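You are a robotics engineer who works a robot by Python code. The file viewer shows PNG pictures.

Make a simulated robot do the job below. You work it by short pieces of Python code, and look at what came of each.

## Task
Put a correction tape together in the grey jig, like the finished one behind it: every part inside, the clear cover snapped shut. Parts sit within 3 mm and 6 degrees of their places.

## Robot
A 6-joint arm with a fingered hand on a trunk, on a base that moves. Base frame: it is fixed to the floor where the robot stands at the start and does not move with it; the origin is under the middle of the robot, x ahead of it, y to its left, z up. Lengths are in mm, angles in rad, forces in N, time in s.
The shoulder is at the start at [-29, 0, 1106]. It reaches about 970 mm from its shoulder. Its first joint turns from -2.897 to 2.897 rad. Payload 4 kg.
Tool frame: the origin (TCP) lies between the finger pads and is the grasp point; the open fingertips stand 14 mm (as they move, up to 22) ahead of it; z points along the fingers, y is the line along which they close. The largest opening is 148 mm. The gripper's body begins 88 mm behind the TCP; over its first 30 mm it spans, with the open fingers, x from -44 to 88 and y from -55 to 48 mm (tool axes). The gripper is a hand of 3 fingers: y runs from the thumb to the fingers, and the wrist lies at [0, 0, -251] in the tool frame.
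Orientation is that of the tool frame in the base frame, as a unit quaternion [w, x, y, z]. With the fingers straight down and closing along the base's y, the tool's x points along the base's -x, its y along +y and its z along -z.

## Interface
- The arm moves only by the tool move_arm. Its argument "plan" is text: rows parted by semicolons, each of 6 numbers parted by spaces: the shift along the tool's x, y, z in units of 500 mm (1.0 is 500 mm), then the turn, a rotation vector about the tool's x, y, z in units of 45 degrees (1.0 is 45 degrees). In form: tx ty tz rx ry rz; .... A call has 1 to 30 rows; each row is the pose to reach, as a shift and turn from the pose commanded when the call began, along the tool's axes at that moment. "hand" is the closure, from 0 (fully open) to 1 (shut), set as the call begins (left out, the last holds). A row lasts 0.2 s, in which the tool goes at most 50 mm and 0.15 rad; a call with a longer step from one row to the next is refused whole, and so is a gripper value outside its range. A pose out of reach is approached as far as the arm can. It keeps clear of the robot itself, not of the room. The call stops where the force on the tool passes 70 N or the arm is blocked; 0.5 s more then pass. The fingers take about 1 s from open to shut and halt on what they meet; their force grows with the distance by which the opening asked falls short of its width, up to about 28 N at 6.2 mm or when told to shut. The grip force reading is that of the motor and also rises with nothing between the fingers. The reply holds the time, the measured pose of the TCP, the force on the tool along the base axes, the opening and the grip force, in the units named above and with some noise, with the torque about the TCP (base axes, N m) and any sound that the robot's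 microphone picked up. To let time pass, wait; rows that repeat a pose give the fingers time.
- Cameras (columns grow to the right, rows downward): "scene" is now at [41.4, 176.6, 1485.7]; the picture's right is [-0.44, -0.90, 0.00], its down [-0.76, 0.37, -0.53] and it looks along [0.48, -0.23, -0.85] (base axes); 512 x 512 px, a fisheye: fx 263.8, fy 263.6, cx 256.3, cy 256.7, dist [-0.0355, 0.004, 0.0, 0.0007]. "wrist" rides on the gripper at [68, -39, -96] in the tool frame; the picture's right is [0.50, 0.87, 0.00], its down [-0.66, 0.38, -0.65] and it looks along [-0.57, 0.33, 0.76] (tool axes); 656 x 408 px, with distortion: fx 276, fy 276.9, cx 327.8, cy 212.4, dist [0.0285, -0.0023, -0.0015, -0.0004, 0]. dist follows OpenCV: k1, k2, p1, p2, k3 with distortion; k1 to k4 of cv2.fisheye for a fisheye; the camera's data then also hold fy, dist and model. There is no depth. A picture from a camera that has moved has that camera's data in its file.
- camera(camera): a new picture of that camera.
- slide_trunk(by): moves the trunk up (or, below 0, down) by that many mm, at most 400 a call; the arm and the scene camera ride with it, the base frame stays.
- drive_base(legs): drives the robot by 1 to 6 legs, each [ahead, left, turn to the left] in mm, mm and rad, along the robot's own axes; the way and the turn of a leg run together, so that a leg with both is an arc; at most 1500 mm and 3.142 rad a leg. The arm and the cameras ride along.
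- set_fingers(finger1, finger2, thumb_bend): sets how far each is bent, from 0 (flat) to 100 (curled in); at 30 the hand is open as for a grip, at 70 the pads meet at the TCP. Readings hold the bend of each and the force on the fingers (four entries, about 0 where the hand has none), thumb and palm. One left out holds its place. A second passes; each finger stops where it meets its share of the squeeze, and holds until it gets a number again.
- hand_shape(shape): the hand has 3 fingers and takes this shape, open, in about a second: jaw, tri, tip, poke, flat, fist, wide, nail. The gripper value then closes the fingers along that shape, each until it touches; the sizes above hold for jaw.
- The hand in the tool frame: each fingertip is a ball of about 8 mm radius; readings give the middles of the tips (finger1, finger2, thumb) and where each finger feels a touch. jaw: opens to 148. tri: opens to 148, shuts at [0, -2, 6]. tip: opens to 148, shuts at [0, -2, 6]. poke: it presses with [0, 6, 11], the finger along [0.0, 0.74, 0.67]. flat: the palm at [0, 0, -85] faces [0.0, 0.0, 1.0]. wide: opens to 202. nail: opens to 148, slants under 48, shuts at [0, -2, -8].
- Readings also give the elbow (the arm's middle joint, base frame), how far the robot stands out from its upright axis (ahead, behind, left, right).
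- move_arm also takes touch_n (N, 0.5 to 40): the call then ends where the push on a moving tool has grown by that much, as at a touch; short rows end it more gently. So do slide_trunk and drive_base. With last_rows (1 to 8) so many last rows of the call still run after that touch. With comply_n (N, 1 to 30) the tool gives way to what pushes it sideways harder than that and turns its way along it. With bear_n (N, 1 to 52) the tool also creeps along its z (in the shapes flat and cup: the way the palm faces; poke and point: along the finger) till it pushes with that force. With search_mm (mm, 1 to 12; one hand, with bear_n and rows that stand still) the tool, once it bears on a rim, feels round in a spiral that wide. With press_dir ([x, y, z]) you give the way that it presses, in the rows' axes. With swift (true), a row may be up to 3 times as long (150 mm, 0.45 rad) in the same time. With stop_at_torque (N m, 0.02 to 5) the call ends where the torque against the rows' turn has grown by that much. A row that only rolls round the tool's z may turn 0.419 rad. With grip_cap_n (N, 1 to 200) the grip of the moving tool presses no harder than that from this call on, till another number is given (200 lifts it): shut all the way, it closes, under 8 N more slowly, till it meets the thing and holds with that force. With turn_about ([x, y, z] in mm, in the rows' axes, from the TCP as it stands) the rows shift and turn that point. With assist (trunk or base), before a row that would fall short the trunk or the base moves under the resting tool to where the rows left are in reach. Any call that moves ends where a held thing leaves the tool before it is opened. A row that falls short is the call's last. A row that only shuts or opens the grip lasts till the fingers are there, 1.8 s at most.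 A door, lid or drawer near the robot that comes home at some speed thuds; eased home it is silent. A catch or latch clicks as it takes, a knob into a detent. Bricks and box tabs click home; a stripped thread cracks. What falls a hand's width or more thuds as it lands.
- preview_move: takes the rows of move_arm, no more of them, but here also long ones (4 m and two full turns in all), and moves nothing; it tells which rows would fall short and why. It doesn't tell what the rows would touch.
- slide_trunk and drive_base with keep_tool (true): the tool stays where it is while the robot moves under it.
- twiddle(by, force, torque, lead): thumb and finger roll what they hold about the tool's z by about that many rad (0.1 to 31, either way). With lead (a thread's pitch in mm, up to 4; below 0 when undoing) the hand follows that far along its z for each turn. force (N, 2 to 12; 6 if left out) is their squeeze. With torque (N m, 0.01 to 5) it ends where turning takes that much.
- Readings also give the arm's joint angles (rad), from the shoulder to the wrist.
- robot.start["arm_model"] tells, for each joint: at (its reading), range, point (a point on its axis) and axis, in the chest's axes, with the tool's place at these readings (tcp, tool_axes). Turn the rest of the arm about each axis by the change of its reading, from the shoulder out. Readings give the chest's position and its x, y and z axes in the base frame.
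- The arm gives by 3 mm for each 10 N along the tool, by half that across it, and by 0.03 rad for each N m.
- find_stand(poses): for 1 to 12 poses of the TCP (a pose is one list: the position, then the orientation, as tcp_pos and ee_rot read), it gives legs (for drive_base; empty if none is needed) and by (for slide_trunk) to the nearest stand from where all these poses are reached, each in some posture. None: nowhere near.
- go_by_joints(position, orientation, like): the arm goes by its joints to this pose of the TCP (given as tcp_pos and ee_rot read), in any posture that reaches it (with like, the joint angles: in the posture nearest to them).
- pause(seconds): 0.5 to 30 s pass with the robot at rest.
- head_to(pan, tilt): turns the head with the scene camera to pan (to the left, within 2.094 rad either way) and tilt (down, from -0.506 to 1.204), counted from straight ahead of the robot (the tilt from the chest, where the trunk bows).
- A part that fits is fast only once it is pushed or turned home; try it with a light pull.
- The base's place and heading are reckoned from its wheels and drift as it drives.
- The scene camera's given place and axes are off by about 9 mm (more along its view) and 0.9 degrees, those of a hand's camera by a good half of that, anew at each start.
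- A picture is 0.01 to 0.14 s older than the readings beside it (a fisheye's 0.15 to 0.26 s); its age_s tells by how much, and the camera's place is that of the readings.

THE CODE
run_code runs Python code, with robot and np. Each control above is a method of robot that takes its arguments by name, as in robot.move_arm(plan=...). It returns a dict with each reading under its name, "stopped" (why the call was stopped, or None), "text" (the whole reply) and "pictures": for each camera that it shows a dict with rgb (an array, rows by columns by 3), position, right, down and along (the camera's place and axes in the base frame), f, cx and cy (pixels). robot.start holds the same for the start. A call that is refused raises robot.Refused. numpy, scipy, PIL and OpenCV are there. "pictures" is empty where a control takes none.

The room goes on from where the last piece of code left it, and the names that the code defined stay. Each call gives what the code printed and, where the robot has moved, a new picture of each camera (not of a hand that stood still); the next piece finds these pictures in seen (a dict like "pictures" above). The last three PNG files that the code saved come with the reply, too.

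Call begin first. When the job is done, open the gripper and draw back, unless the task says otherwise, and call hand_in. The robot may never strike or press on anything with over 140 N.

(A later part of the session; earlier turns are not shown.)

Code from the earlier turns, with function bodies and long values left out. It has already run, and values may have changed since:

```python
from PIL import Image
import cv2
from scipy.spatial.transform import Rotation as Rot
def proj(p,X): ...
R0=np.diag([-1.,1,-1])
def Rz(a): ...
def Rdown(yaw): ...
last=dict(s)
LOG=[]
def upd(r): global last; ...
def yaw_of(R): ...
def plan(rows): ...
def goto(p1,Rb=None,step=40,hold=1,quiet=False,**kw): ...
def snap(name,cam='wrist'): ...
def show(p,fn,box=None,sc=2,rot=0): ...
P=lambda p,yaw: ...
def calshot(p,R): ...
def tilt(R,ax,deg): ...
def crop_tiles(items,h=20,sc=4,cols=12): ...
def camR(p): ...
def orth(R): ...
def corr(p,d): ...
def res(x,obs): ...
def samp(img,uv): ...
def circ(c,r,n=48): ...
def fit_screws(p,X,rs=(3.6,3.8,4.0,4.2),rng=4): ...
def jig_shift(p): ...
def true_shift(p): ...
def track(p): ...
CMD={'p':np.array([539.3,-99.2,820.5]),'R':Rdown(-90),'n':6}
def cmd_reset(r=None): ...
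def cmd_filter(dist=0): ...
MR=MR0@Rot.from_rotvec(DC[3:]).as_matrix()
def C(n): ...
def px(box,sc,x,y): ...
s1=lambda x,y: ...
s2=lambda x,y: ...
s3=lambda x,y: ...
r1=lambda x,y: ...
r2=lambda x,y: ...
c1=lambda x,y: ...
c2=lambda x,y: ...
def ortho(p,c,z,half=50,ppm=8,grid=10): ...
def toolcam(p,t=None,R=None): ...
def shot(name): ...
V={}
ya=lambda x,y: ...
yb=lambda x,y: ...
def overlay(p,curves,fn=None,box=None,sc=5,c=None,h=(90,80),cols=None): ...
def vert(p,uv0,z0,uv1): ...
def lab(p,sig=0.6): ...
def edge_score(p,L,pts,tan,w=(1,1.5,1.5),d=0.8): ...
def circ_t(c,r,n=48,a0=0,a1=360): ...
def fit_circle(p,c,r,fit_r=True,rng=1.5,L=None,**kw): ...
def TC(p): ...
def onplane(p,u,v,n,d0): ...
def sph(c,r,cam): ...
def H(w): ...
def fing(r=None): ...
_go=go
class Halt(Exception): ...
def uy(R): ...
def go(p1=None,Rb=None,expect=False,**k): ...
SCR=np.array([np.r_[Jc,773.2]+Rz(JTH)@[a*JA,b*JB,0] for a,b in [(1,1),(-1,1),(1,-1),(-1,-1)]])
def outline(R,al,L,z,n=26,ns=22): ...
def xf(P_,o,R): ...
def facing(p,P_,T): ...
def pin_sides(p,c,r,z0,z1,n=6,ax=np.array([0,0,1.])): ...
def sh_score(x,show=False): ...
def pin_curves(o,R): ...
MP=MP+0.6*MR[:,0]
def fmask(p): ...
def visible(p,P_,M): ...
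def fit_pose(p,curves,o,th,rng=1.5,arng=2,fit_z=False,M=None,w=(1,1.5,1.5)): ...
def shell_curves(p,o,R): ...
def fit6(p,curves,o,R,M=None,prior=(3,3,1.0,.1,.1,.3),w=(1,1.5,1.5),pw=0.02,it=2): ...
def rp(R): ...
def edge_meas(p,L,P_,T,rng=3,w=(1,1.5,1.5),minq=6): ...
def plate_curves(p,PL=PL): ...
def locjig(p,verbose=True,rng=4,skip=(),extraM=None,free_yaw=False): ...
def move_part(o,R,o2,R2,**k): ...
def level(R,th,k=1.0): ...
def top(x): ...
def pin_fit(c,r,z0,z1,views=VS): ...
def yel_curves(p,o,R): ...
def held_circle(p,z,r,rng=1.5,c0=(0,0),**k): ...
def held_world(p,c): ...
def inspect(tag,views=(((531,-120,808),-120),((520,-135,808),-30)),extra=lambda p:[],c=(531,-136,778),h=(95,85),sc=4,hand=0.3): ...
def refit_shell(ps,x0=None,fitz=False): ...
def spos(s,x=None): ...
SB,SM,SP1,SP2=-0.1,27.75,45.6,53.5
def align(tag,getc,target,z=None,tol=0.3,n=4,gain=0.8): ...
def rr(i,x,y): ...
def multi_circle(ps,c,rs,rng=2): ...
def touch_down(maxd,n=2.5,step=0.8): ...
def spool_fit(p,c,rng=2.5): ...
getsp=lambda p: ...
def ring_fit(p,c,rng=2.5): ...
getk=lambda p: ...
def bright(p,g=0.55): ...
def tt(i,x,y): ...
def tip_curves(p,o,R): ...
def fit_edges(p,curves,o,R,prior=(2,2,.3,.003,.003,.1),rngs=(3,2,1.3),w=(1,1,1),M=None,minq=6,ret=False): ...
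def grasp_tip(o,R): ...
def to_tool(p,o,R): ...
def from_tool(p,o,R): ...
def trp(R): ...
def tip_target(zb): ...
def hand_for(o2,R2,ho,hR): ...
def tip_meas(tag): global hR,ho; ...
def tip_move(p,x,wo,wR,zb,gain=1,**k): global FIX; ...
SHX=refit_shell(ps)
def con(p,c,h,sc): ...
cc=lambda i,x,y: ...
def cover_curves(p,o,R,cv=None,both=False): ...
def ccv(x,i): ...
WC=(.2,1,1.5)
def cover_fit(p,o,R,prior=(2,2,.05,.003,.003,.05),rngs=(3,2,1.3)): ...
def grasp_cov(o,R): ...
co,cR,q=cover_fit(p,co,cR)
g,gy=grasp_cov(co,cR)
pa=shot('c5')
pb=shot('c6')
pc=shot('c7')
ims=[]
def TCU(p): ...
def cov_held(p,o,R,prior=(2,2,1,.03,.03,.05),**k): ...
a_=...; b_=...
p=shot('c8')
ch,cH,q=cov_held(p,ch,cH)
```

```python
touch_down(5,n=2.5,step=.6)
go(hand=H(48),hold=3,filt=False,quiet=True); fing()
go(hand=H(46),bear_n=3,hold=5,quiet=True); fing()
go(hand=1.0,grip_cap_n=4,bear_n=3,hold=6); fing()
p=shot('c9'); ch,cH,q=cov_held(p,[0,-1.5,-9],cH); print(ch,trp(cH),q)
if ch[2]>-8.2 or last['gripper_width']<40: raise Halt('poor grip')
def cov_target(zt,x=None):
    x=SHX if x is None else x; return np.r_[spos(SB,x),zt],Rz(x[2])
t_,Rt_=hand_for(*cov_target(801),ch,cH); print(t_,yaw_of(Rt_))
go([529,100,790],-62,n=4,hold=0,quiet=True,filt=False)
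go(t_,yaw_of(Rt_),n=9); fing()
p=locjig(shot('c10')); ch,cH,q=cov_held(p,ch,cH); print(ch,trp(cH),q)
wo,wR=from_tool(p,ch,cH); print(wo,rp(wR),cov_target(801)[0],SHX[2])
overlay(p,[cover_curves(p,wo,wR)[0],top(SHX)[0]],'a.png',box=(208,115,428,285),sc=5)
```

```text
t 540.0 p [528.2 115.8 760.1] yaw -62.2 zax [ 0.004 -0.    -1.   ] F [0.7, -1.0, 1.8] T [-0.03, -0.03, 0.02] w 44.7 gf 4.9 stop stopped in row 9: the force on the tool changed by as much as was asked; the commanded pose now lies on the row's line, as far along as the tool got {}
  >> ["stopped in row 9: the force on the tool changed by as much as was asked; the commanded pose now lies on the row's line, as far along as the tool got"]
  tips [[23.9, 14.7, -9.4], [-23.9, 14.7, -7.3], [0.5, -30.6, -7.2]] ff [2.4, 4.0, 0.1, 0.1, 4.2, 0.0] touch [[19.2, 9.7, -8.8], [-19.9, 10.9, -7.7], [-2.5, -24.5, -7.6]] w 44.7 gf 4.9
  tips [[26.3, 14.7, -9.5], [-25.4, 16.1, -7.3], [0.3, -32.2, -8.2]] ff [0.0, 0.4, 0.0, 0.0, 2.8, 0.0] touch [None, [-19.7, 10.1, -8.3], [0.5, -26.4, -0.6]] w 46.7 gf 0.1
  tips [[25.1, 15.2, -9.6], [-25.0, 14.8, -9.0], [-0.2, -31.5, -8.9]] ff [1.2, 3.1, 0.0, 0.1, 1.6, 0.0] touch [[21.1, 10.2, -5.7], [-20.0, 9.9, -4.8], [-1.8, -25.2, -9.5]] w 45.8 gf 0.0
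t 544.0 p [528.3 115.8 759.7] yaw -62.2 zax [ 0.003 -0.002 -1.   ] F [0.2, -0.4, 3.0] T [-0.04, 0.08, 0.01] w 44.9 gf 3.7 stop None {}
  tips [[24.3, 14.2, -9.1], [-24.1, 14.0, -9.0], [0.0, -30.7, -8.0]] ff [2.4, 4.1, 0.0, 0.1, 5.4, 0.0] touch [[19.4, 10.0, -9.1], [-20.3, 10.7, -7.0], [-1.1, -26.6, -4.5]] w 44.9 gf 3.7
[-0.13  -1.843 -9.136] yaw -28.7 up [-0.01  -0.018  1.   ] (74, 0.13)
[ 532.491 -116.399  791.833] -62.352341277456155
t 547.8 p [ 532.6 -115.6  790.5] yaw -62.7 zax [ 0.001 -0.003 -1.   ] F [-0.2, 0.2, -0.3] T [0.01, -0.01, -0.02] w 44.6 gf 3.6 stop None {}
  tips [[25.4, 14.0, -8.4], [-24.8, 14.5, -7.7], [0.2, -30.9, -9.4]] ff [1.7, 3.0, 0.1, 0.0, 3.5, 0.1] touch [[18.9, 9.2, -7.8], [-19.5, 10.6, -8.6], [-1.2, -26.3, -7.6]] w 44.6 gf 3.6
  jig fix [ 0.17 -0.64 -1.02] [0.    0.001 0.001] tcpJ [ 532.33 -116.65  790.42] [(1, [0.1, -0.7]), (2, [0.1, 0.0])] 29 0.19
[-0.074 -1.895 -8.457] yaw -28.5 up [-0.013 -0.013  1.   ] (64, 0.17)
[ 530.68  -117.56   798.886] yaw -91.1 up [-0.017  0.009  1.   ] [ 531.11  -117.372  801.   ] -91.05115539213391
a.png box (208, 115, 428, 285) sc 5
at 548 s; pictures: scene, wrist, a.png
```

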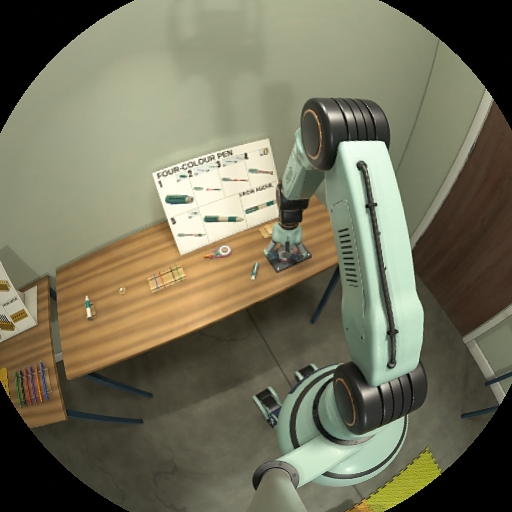

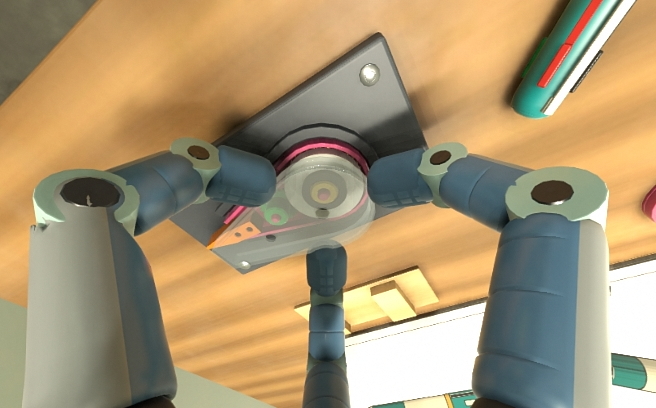

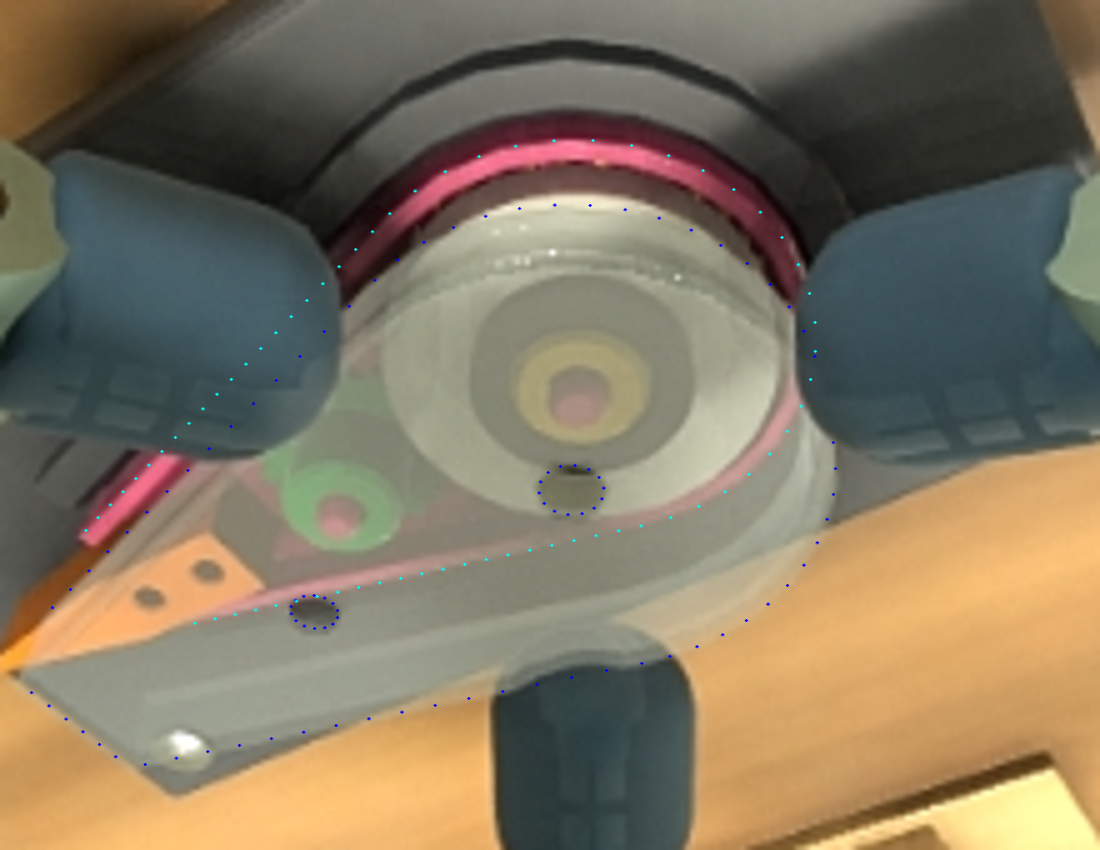

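```python
def cov_meas(tag):
    global ch,cH
    p=locjig(shot(tag),verbose=False); ch,cH,q=cov_held(p,ch,cH,prior=(1,1,.3,.015,.015,.03),rngs=(2,1.5,1.2)); wo,wR=from_tool(p,ch,cH)
    print('  held',np.round(ch,2),trp(cH),q,'| world',np.round(wo,2),rp(wR),'err',np.round(spos(SB)-wo[:2],2),np.round(spos(SM)-(wo+wR@[27.8,0,0])[:2],2),'fix',np.round(p['dx'][:3],2))
    return p,wo,wR
FIX=p['tcpJ']-CMD['p']
o2,R2=cov_target(792); D=Rot.from_rotvec(0.7*Rot.from_matrix(R2@wR.T).as_rotvec()).as_matrix()
move_part(wo,wR,o2,D@wR,n=4,filt=False,touch_n=3)
p,wo,wR=cov_meas('c11')
overlay(p,[cover_curves(p,wo,wR)[0],top(SHX)[0]]+[circ([*spos(s),787.5],r_,12) for s,r_ in((SB,2.2),(SM,1.6))],'a.png',box=(208,125,428,285),sc=5)
```

```text
t 549.1 p [ 532.3 -116.3  783.2] yaw -62.5 zax [-0.009  0.008 -1.   ] F [0.7, -0.4, 0.0] T [0.0, 0.03, 0.0] w 44.8 gf 4.4 stop None {}
  held [-0.28 -1.83 -8.4 ] yaw -28.8 up [-0.019 -0.015  1.   ] (69, 0.19) | world [ 531.55 -118.35  792.13] yaw -91.3 up [-0.012  0.002  1.   ] err [-0.44  0.98] [-0.32  0.92] fix [ 0.65 -1.15 -0.08]
a.png box (208, 125, 428, 285) sc 5
at 549 s; pictures: scene, wrist, a.png
```

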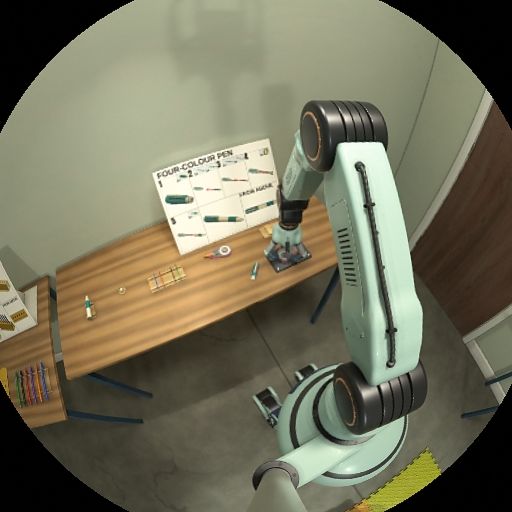

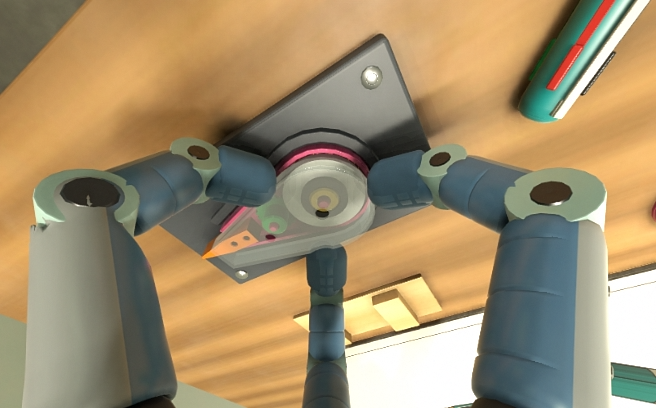

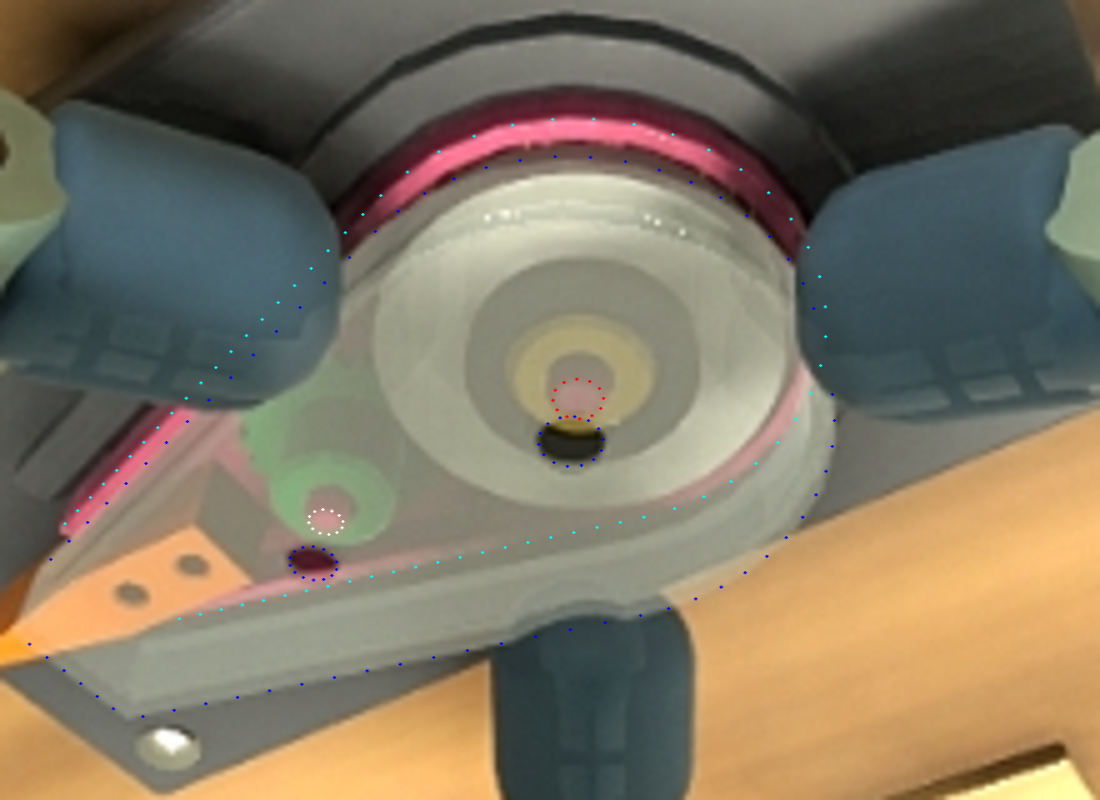

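```python
go(d=[-0.3,0.8,-1.6],step=1,filt=False,touch_n=3,quiet=True)
p,wo,wR=cov_meas('c12'); e=spos(SB)-wo[:2]
go(d=[*(0.5*e),-0.6],filt=False,quiet=True,hold=0)
touch_down(5,n=3,step=.5)
p,wo,wR=cov_meas('c13')
overlay(p,[cover_curves(p,wo,wR)[0]],'a.png',box=(208,125,428,285),sc=5)
```

```text
held [-0.52 -1.61 -8.36] yaw -29.4 up [-0.019 -0.016  1.   ] (67, 0.22) | world [ 531.06 -117.65  790.9 ] yaw -91.9 up [-0.012  0.003  1.   ] err [0.05 0.27] [0.45 0.21] fix [ 0.28 -0.6  -0.04]
t 552.2 p [ 532.3 -115.8  781.2] yaw -62.5 zax [-0.009  0.008 -1.   ] F [0.8, -0.1, 0.5] T [-0.05, 0.02, 0.01] w 44.0 gf 4.0 stop stopped in row 8: the force on the tool changed by as much as was asked; the commanded pose now lies on the row's line, as far along as the tool got {'heard': 'snap'}
  >> ['heard: snap', "stopped in row 8: the force on the tool changed by as much as was asked; the commanded pose now lies on the row's line, as far along as the tool got"]
  tips [[22.7, 12.9, -9.2], [-24.1, 14.7, -7.7], [0.2, -30.7, -8.1]] ff [1.3, 3.2, 0.0, 0.0, 2.6, 0.1] touch [[19.1, 10.4, -4.6], [-23.0, 9.0, -0.9], [-4.3, -25.5, -2.7]] w 44.0 gf 4.0
  held [-0.39 -1.57 -8.16] yaw -28.8 up [-0.021 -0.021  1.   ] (57, 0.2) | world [ 530.44 -117.27  788.32] yaw -91.3 up [-0.017  0.004  1.   ] err [ 0.67 -0.1 ] [ 0.77 -0.15] fix [-0.66 -0.73 -0.45]
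a.png box (208, 125, 428, 285) sc 5
at 552 s; pictures: scene, wrist, a.png
```

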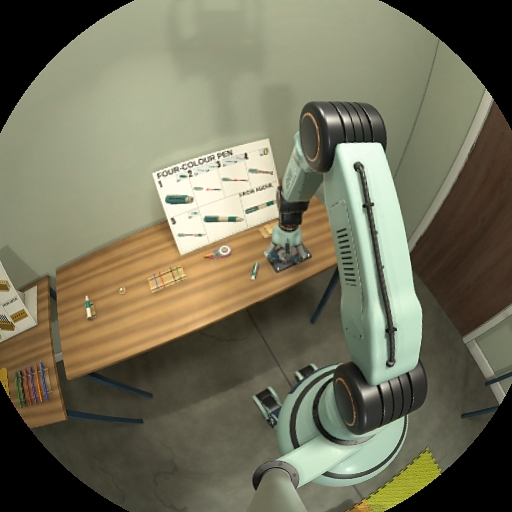

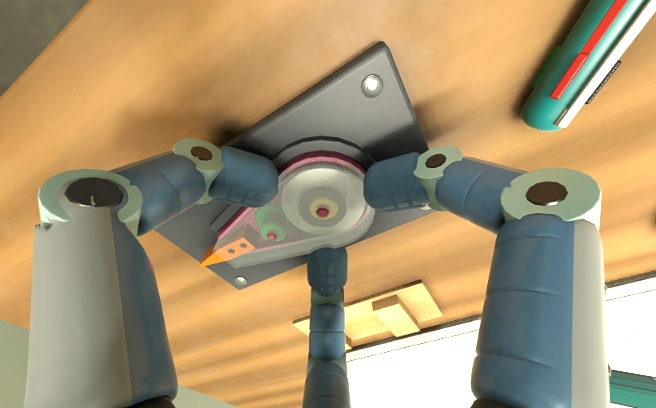

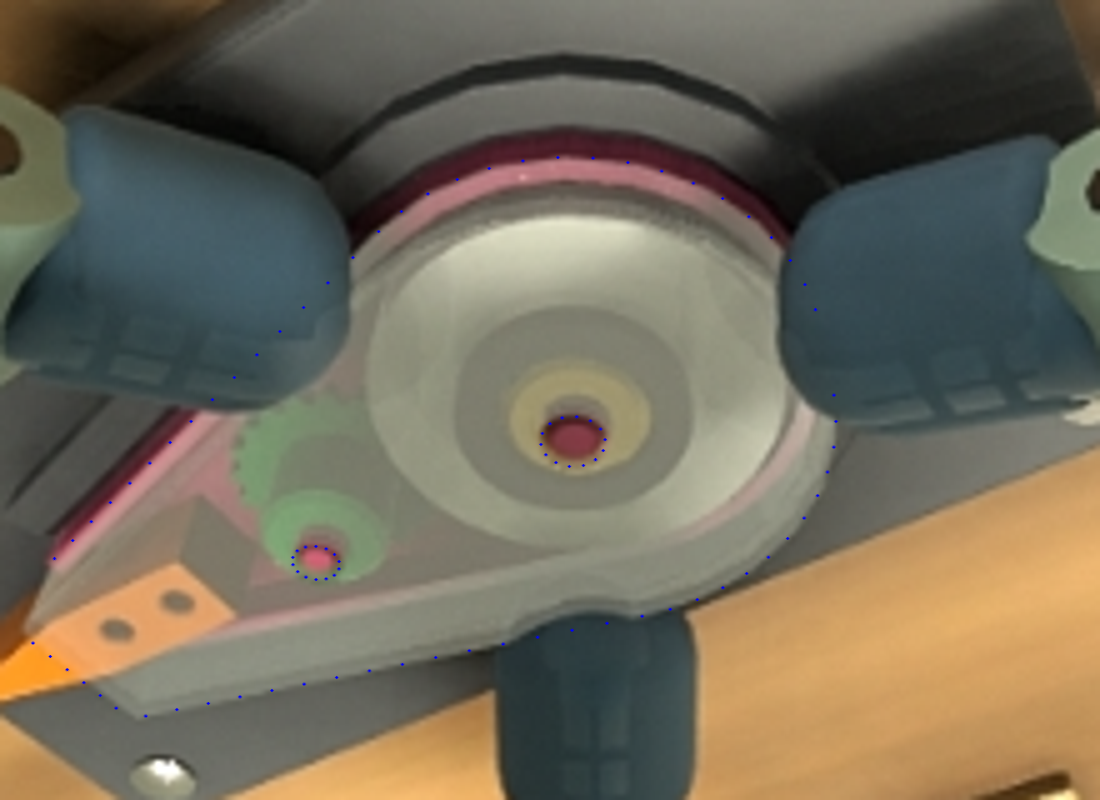

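```python
go(hand=H(50),hold=4,filt=False); fing()
go(d=[0,0,27],step=5,quiet=True)
V4=(((531,-125,812),-120),((515,-140,812),-30),((540,-145,812),-215),((531,-165,812),-270))
ps=inspect('ic',views=V4,c=(531,-142,780),h=(100,85),sc=4,hand=0.2)
for p in ps:
    o_,R_,q=cover_fit(p,*cov_target(787.9),prior=(1,1,1,.02,.02,.03),rngs=(2,1.5,1.2)); print(o_,rp(R_),q)
```

```text
t 554.1 p [ 532.2 -115.6  781.1] yaw -62.5 zax [-0.009  0.008 -1.   ] F [-0.3, 0.6, 0.7] T [0.01, 0.01, 0.03] w 49.7 gf 0.0 stop None {}
  tips [[28.3, 16.7, -7.0], [-28.1, 17.2, -6.7], [-0.2, -32.4, -7.0]] ff [0.0, 0.0, 0.0, 0.1, 0.0, 0.0] touch None w 49.7 gf 0.0
  jig fix [ 0.23 -0.27 -0.71] [0.001 0.    0.003] tcpJ [ 531.04 -125.28  810.35] [(0, [0.2, -0.2]), (1, [0.4, -0.2]), (2, [-0.2, -0.2]), (3, [0.2, 0.0])] 44 0.21
  jig fix [-0.16 -0.65 -0.88] [-0.001  0.001 -0.001] tcpJ [ 514.62 -141.05  810.19] [(0, [0.0, -0.2]), (2, [0.0, 0.0]), (3, [0.3, 0.0])] 40 0.15
  jig fix [ 1.02 -0.47 -0.1 ] [ 0.    -0.     0.006] tcpJ [ 540.96 -146.04  811.51] [(1, [0.4, 0.0]), (2, [0.1, -0.0]), (3, [-0.0, -0.2])] 31 0.12
  jig fix [ 0.63 -0.09 -0.22] [-0.    -0.     0.001] tcpJ [ 531.76 -165.35  811.46] [(0, [-0.8, 0.0]), (1, [-0.8, 0.4]), (2, [-0.3, 0.0]), (3, [1.0, -0.6])] 43 0.07
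[ 530.848 -116.993  788.271] yaw -91.0 up [0.003 0.002 1.   ] (73, 0.11)
[ 530.571 -117.375  788.213] yaw -91.3 up [-0.021  0.003  1.   ] (54, 0.17)
[ 531.058 -117.301  787.657] yaw -91.3 up [-0.003 -0.     1.   ] (47, 0.17)
[ 530.847 -117.115  786.27 ] yaw -91.5 up [ 0.014 -0.009  1.   ] (61, 0.22)
at 570 s; pictures: scene, wrist, a.png
```

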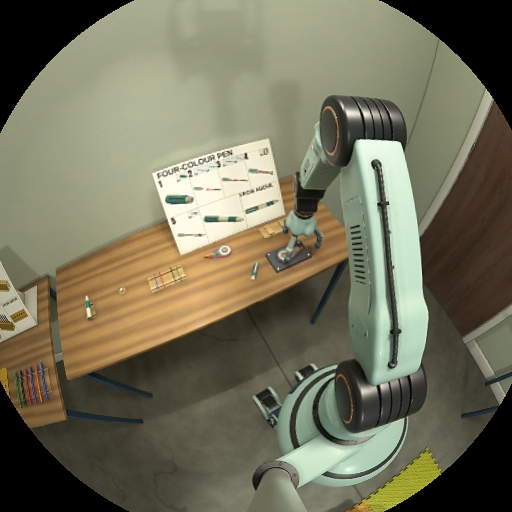

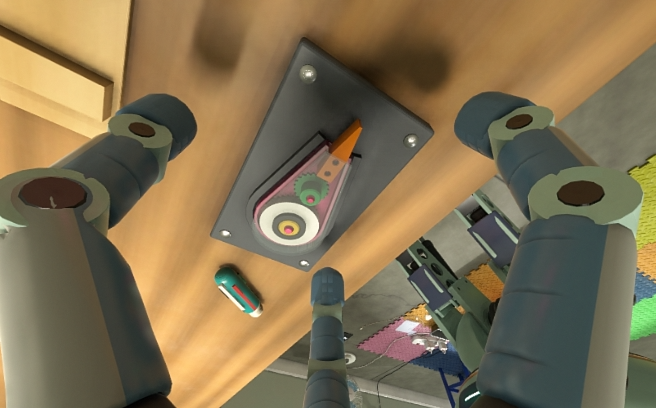

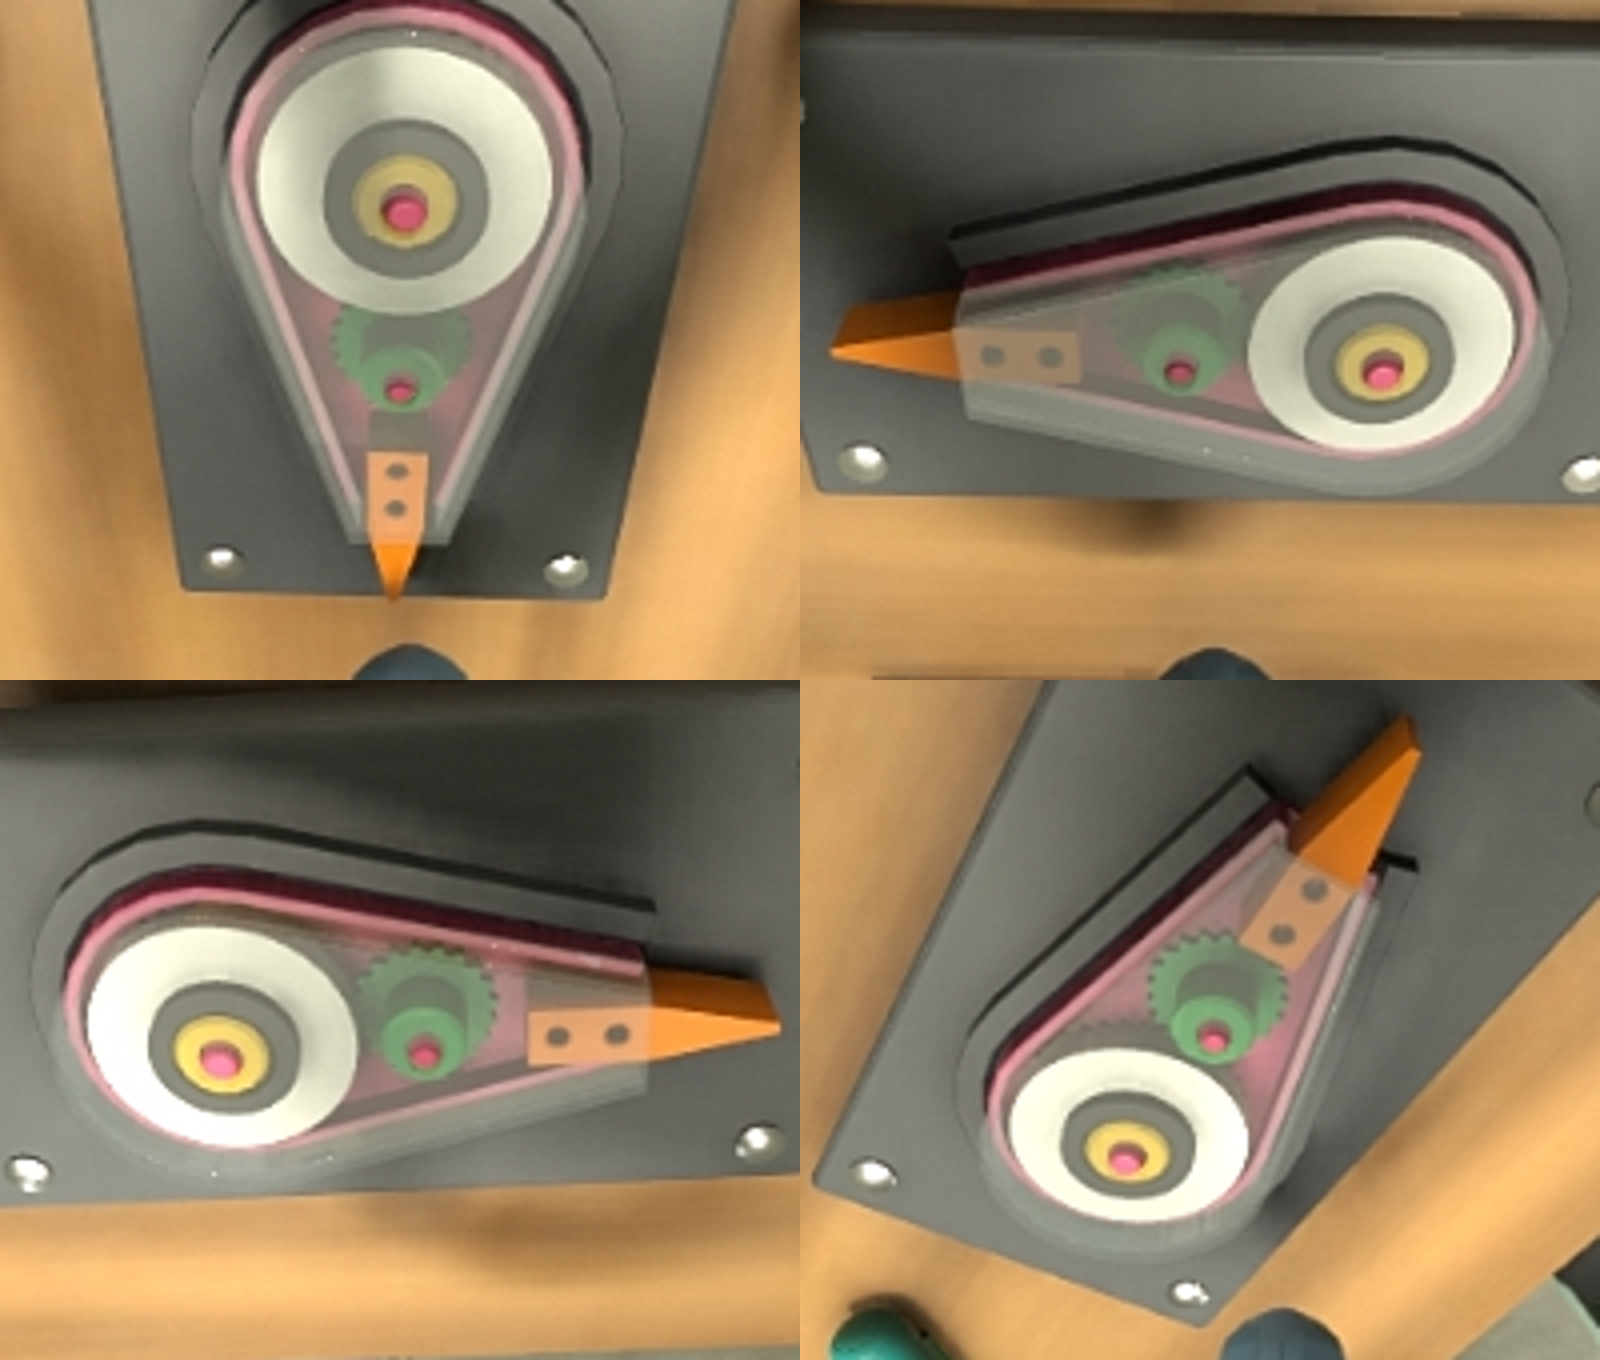

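```python
for s_,w_ in ((2,12),(38,3)):
    q_=spos(s_)
    go([q_[0],q_[1],800],-121,hand=H(w_),hold=5,quiet=True)
    go([q_[0],q_[1],791.5],step=4,quiet=True,hold=0)
    touch_down(7,n=3,step=.6)
    r=go(bear_n=15,hold=9); print('   mean',r.get('mean force')); fing()
    p=locjig(shot('press%d'%s_))
    go(d=[0,0,17],step=5,quiet=True,filt=False); cmd_reset(); CMD['R']=Rdown(yaw_of(CMD['R']))
print([(l['time_s'],l['heard']) for l in LOG if l.get('heard')])
```

```text
t 579.2 p [ 530.7 -119.2  788. ] yaw -121.2 zax [-0.001 -0.003 -1.   ] F [0.4, 0.4, 2.1] T [0.0, 0.02, 0.03] w 12.4 gf 0.1 stop stopped in row 10: the force on the tool changed by as much as was asked; the commanded pose now lies on the row's line, as far along as the tool got {}
  >> ["stopped in row 10: the force on the tool changed by as much as was asked; the commanded pose now lies on the row's line, as far along as the tool got"]
  tips [[12.2, 7.2, -8.6], [-12.0, 5.9, -8.4], [0.4, -13.7, -8.5]] ff [0.1, 0.1, 0.1, 0.0, 1.2, 0.0] touch [None, None, [0.4, -13.9, 0.7]] w 12.4 gf 0.1
t 581.7 p [ 531.  -119.2  785.8] yaw -121.0 zax [ 0.004 -0.007 -1.   ] F [-1.6, -0.5, 14.9] T [0.04, 0.02, -0.01] w 12.2 gf 0.0 stop None {}
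   mean [-0.71, 0.17, 13.58]
  tips [[11.7, 7.5, -9.8], [-12.0, 6.1, -9.2], [-0.3, -12.6, -8.8]] ff [4.8, 3.7, 0.0, 0.0, 7.4, 0.0] touch [[10.3, 6.2, -1.2], [-11.2, 5.7, -0.4], [-0.9, -10.2, -0.7]] w 12.2 gf 0.0
  jig fix [ 0.81 -1.59  1.03] [-0.001  0.    -0.001] tcpJ [ 531.36 -120.79  786.2 ] [(0, [-0.0, -0.0]), (1, [0.2, -0.0]), (2, [-0.1, -0.1]), (3, [-0.2, 0.3])] 34 0.19
t 588.8 p [ 530.6 -155.1  788.2] yaw -120.8 zax [ 0.    -0.004 -1.   ] F [0.2, -0.5, 2.2] T [0.01, -0.01, 0.02] w 3.0 gf 0.0 stop stopped in row 12: the force on the tool changed by as much as was asked; the commanded pose now lies on the row's line, as far along as the tool got {}
  >> ["stopped in row 12: the force on the tool changed by as much as was asked; the commanded pose now lies on the row's line, as far along as the tool got"]
  tips [[7.8, 5.2, -8.4], [-7.8, 5.5, -7.8], [-0.9, -8.8, -7.8]] ff [0.4, 0.8, 0.0, 0.1, 1.0, 0.0] touch [[8.1, 5.3, -0.3], [-8.2, 5.5, -0.1], [-0.2, -8.9, -0.5]] w 3.0 gf 0.0
t 591.1 p [ 530.5 -154.9  786.5] yaw -120.8 zax [ 0.001 -0.006 -1.   ] F [0.9, -0.8, 15.8] T [-0.01, 0.01, -0.05] w 2.9 gf 0.1 stop None {}
   mean [-0.55, -0.03, 13.41]
  tips [[7.3, 5.2, -8.8], [-8.2, 4.0, -8.3], [-0.9, -8.8, -7.8]] ff [6.3, 5.0, 0.0, 0.0, 5.1, 0.0] touch [[5.4, 0.7, -1.1], [-7.2, 3.1, -1.3], [-0.5, -6.3, -1.8]] w 2.9 gf 0.1
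  jig fix [ 0.02 -0.36  0.65] [-0.001  0.     0.001] tcpJ [ 531.13 -154.94  786.56] [(2, [0.1, -0.1]), (3, [-0.2, 0.1])] 22 0.11
[(552.2, 'snap')]
at 592 s; pictures: scene, wrist
```

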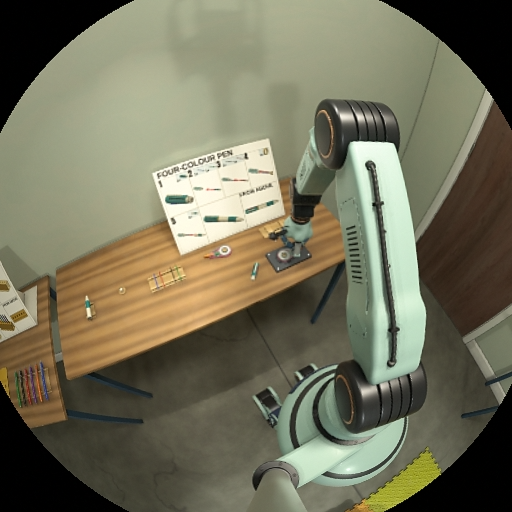

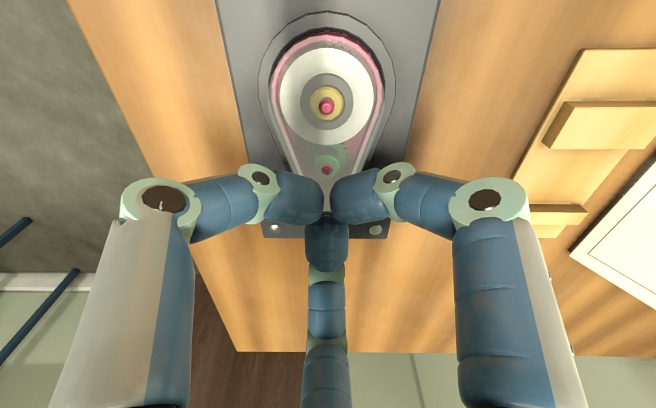

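```python
q_=spos(0.8)
go([q_[0]+0.3,q_[1]+0.5,803],-61.2,hand=H(50),hold=4,quiet=True)
go([q_[0]+0.3,q_[1]+0.8,784],step=5,quiet=True,hold=0)
go(d=[0,0,-5.3],step=1.5,touch_n=4,filt=False); fing()
go(hand=1.0,grip_cap_n=4,hold=7,filt=False); fing()
pa=locjig(shot('pull0'))
go(d=[0,0,2.6],step=1,filt=False,hold=2); fing()
pb=locjig(shot('pull1'))
Image.fromarray(np.vstack([overlay(p_,[],box=(188,130,428,300),sc=4) for p_ in(pa,pb)])).save('a.png')
# how far did each part move in the picture (0 = it came along with the hand)?
ga,gb=[cv2.cvtColor(p_['rgb'],cv2.COLOR_RGB2GRAY) for p_ in(pa,pb)]
names=['ring edge','tip nose','tip hole','jig screw']
pts=np.array([proj(pa,[*spos(-10),784])[0],proj(pa,[*spos(74),784.3])[0],proj(pa,[*spos(45.6),784.3])[0],proj(pa,SCR[1])[0]],np.float32)
n_,st,er=cv2.calcOpticalFlowPyrLK(ga,gb,pts[:,None],None,winSize=(13,13),maxLevel=2)
for a,b in zip(names,n_[:,0]-pts): print(a,b)
```

```text
t 597.0 p [ 532.  -117.3  776.6] yaw -61.1 zax [-0.001 -0.006 -1.   ] F [0.8, 0.1, -0.1] T [-0.01, 0.0, -0.03] w 49.9 gf 0.1 stop None {}
  tips [[29.0, 16.2, -6.9], [-28.4, 16.3, -6.3], [-0.1, -33.0, -7.6]] ff [0.0, 0.0, 0.0, 0.1, 0.2, 0.1] touch None w 49.9 gf 0.1
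t 601.0 p [ 531.3 -117.1  778.5] yaw -61.1 zax [-0.    -0.004 -1.   ] F [-2.6, 1.3, 4.3] T [0.0, -0.03, -0.02] w 40.7 gf 3.9 stop None {}
  tips [[24.3, 13.9, -9.2], [-23.9, 15.2, -7.7], [0.4, -30.5, -7.2]] ff [0.0, 0.8, 0.1, 0.0, 0.0, 0.1] touch [None, [-21.9, 8.8, 0.4], None] w 40.7 gf 3.9
  jig fix [-0.34 -0.38 -0.04] [-0.001 -0.     0.001] tcpJ [ 531.57 -117.76  778.5 ] [(1, [1.0, -0.4]), (2, [-0.0, 0.2])] 28 0.08
t 603.1 p [ 531.3 -117.7  781. ] yaw -61.1 zax [-0.    -0.004 -1.   ] F [-2.9, 2.5, 3.1] T [0.11, -0.07, -0.04] w 40.9 gf 4.1 stop None {}
  tips [[24.4, 13.4, -8.6], [-23.9, 15.2, -7.7], [-0.1, -29.9, -8.0]] ff [0.0, 0.0, 0.1, 0.0, 0.0, 0.0] touch None w 40.9 gf 4.1
  jig fix [ 0.26 -0.55 -0.42] [-0.     0.     0.001] tcpJ [ 531.96 -117.94  780.59] [(1, [-0.1, -0.3]), (2, [0.0, 0.0])] 29 0.06
ring edge [10.581 -4.343]
tip nose [ 2.136 -1.316]
tip hole [ 0.843 -2.745]
jig screw [-1.249 -3.943]
at 603 s; pictures: scene, wrist, a.png
```

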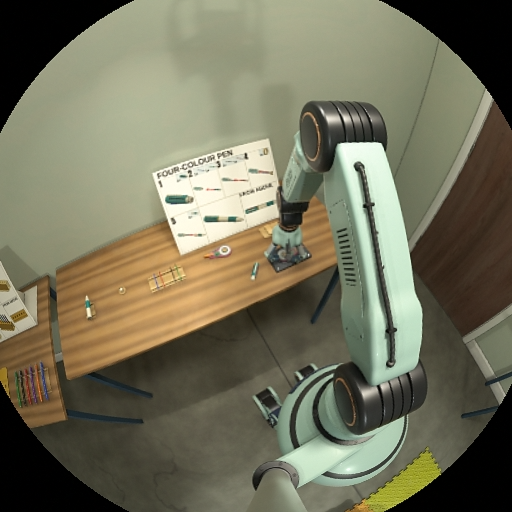

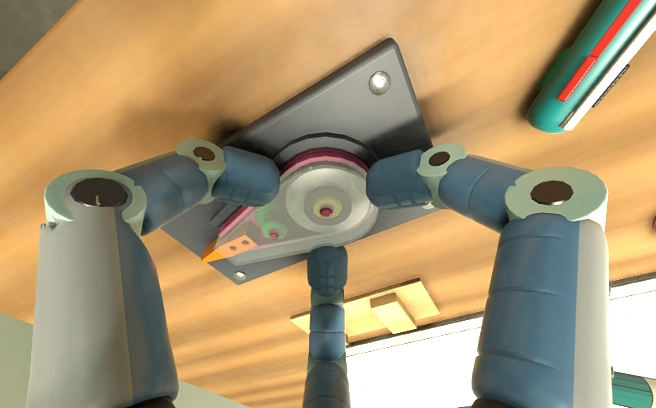

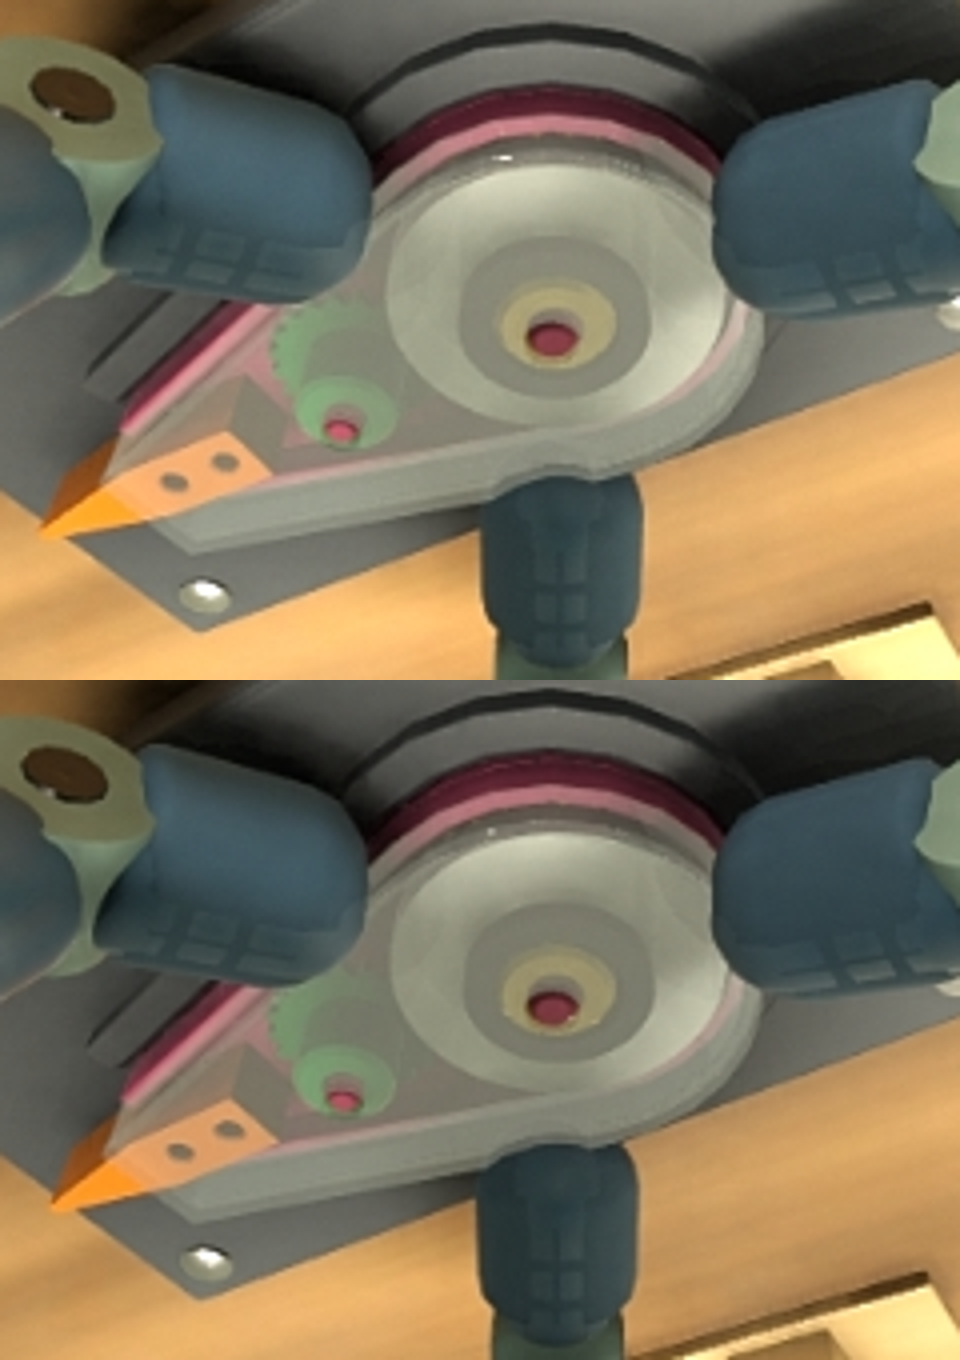

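```python
print(CMD)
r=go(hand=H(50),hold=5,filt=False)
print(r['text'][:1200])
r=go(d=[0,0,27],step=5)
print(r['text'][:800])
```

```text
{'p': array([ 531.962, -117.614,  781.133]), 'R': array([[-0.484,  0.875, -0.001],
       [ 0.875,  0.484, -0.004],
       [-0.003, -0.002, -1.   ]]), 'n': 3}
t 605.4 p [ 532.2 -117.4  778.8] yaw -61.1 zax [-0.    -0.004 -1.   ] F [-0.1, 0.0, -0.6] T [-0.02, 0.03, -0.01] w 50.3 gf 0.1 stop None {}
time_s: 605.4
tcp_pos: [532.2, -117.4, 778.8]
ee_rot: [0.001, 0.508, 0.861, -0.002]
ft_force: [-0.1, 0.0, -0.6]
mean force: [-0.48, 0.23, 0.32]
torque: [-0.02, 0.03, -0.01]
gripper_width: 50.3
gripper_force: 0.1
shape: nail
bend: [60.0, 60.0, 48.0]
finger forces: [0.0, 0.0, 0.0, 0.0, 0.1, 0.0]
fingertips: [[28.7, 15.7, -7.3], [-29.9, 17.6, -7.0], [-0.1, -33.9, -5.9]]
joint angles: [0.311, 0.707, 0.0, 1.841, 0.094, 0.452, -0.902]
elbow: [362.8, -44.6, 1325.4]
joints allow a turn about the tool's z of: [3.84, -2.094]
trunk travel left (down, up): [-257.0, 60.0]
robot x, y, heading: [96.4, 39.7, -0.006]
stands out: [512.0, 289.0, 355.0, 260.0]
chest position: [36.2, 36.8, 1110.5]
chest axes: [[0.9889, -0.0047, -0.1487], [0.0047, 1.0, 0.0], [0.1487, -0.0007, 0.9889]]
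head pan, tilt: [-0.499, 0.949]
t 607.0 p [ 532.3 -117.6  808.8] yaw -61.1 zax [-0.    -0.004 -1.   ] F [0.5, 0.1, -0.2] T [0.03, 0.01, -0.03] w 50.3 gf 0.0 stop None {}
time_s: 607.0
tcp_pos: [532.3, -117.6, 808.8]
ee_rot: [0.001, 0.508, 0.861, -0.002]
ft_force: [0.5, 0.1, -0.2]
torque: [0.03, 0.01, -0.03]
gripper_width: 50.3
gripper_force: 0.0
shape: nail
bend: [60.0, 60.0, 48.0]
finger forces: [0.0, 0.1, 0.0, 0.0, 0.0, 0.0]
fingertips: [[28.7, 15.7, -7.3], [-29.9, 17.6, -7.0], [-0.1, -33.9, -5.9]]
joint angles: [0.312, 0.644, 0.0, 1.854, 0.087, 0.501, -0.895]
elbow: [348.5, -41.6, 1344.6]
joints allow a turn about the tool's z of: [3.84, -2.094]
trunk travel left (down, up): [-257.0, 60.0]
robot x, y, heading: [96.4, 39.7, -0.006]
stands out: [512.0, 289.0, 355.0, 260.0]
chest position: [36.1, 36.8, 1110.5]
chest axes: [[0.9889, -0.0047, -0.1486], [0.0048, 1.0, 0.0], [0.1486, -0.0007, 0.9889]]
head pan, tilt: [-0.499, 0.949]
at 607 s; pictures: scene, wrist
```

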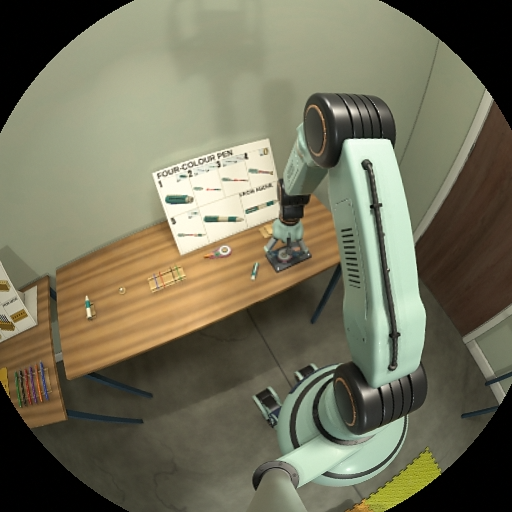

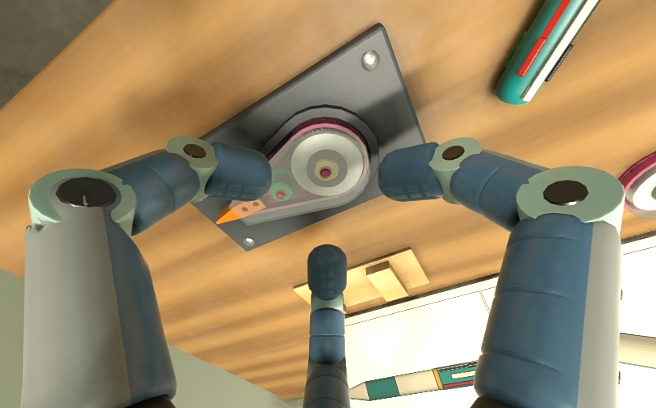

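```python
import inspect as _i
try:
    print(V4)
except Exception as e: print(e)
ps=inspect('fin',views=V4,c=(531,-142,780),h=(100,85),sc=4,hand=0.2)
```

```text
(((531, -125, 812), -120), ((515, -140, 812), -30), ((540, -145, 812), -215), ((531, -165, 812), -270))
  jig fix [-0.05 -0.35  0.02] [-0.  0.  0.] tcpJ [ 530.9  -125.17  811.68] [(0, [-0.0, -0.4]), (1, [0.4, -0.4]), (2, [0.0, 0.0]), (3, [0.0, 0.0])] 45 0.18
  jig fix [ 0.16 -0.78 -0.35] [-0.001  0.     0.001] tcpJ [ 515.14 -141.13  811.71] [(0, [-0.0, -0.2]), (2, [-0.0, 0.1]), (3, [0.2, 0.1])] 41 0.11
  jig fix [ 0.87 -0.26  0.11] [ 0.001 -0.     0.003] tcpJ [ 540.97 -145.83  811.97] [(1, [0.4, 0.0]), (2, [0.2, 0.0]), (3, [-0.1, -0.2])] 31 0.16
  jig fix [ 1.39 -0.69  0.23] [ 0.001 -0.001  0.003] tcpJ [ 532.24 -165.84  812.02] [(0, [-0.9, 0.2]), (1, [-0.9, 0.0]), (2, [-0.2, -0.1]), (3, [0.3, -0.5])] 43 0.08
at 621 s; pictures: scene, wrist, a.png
```

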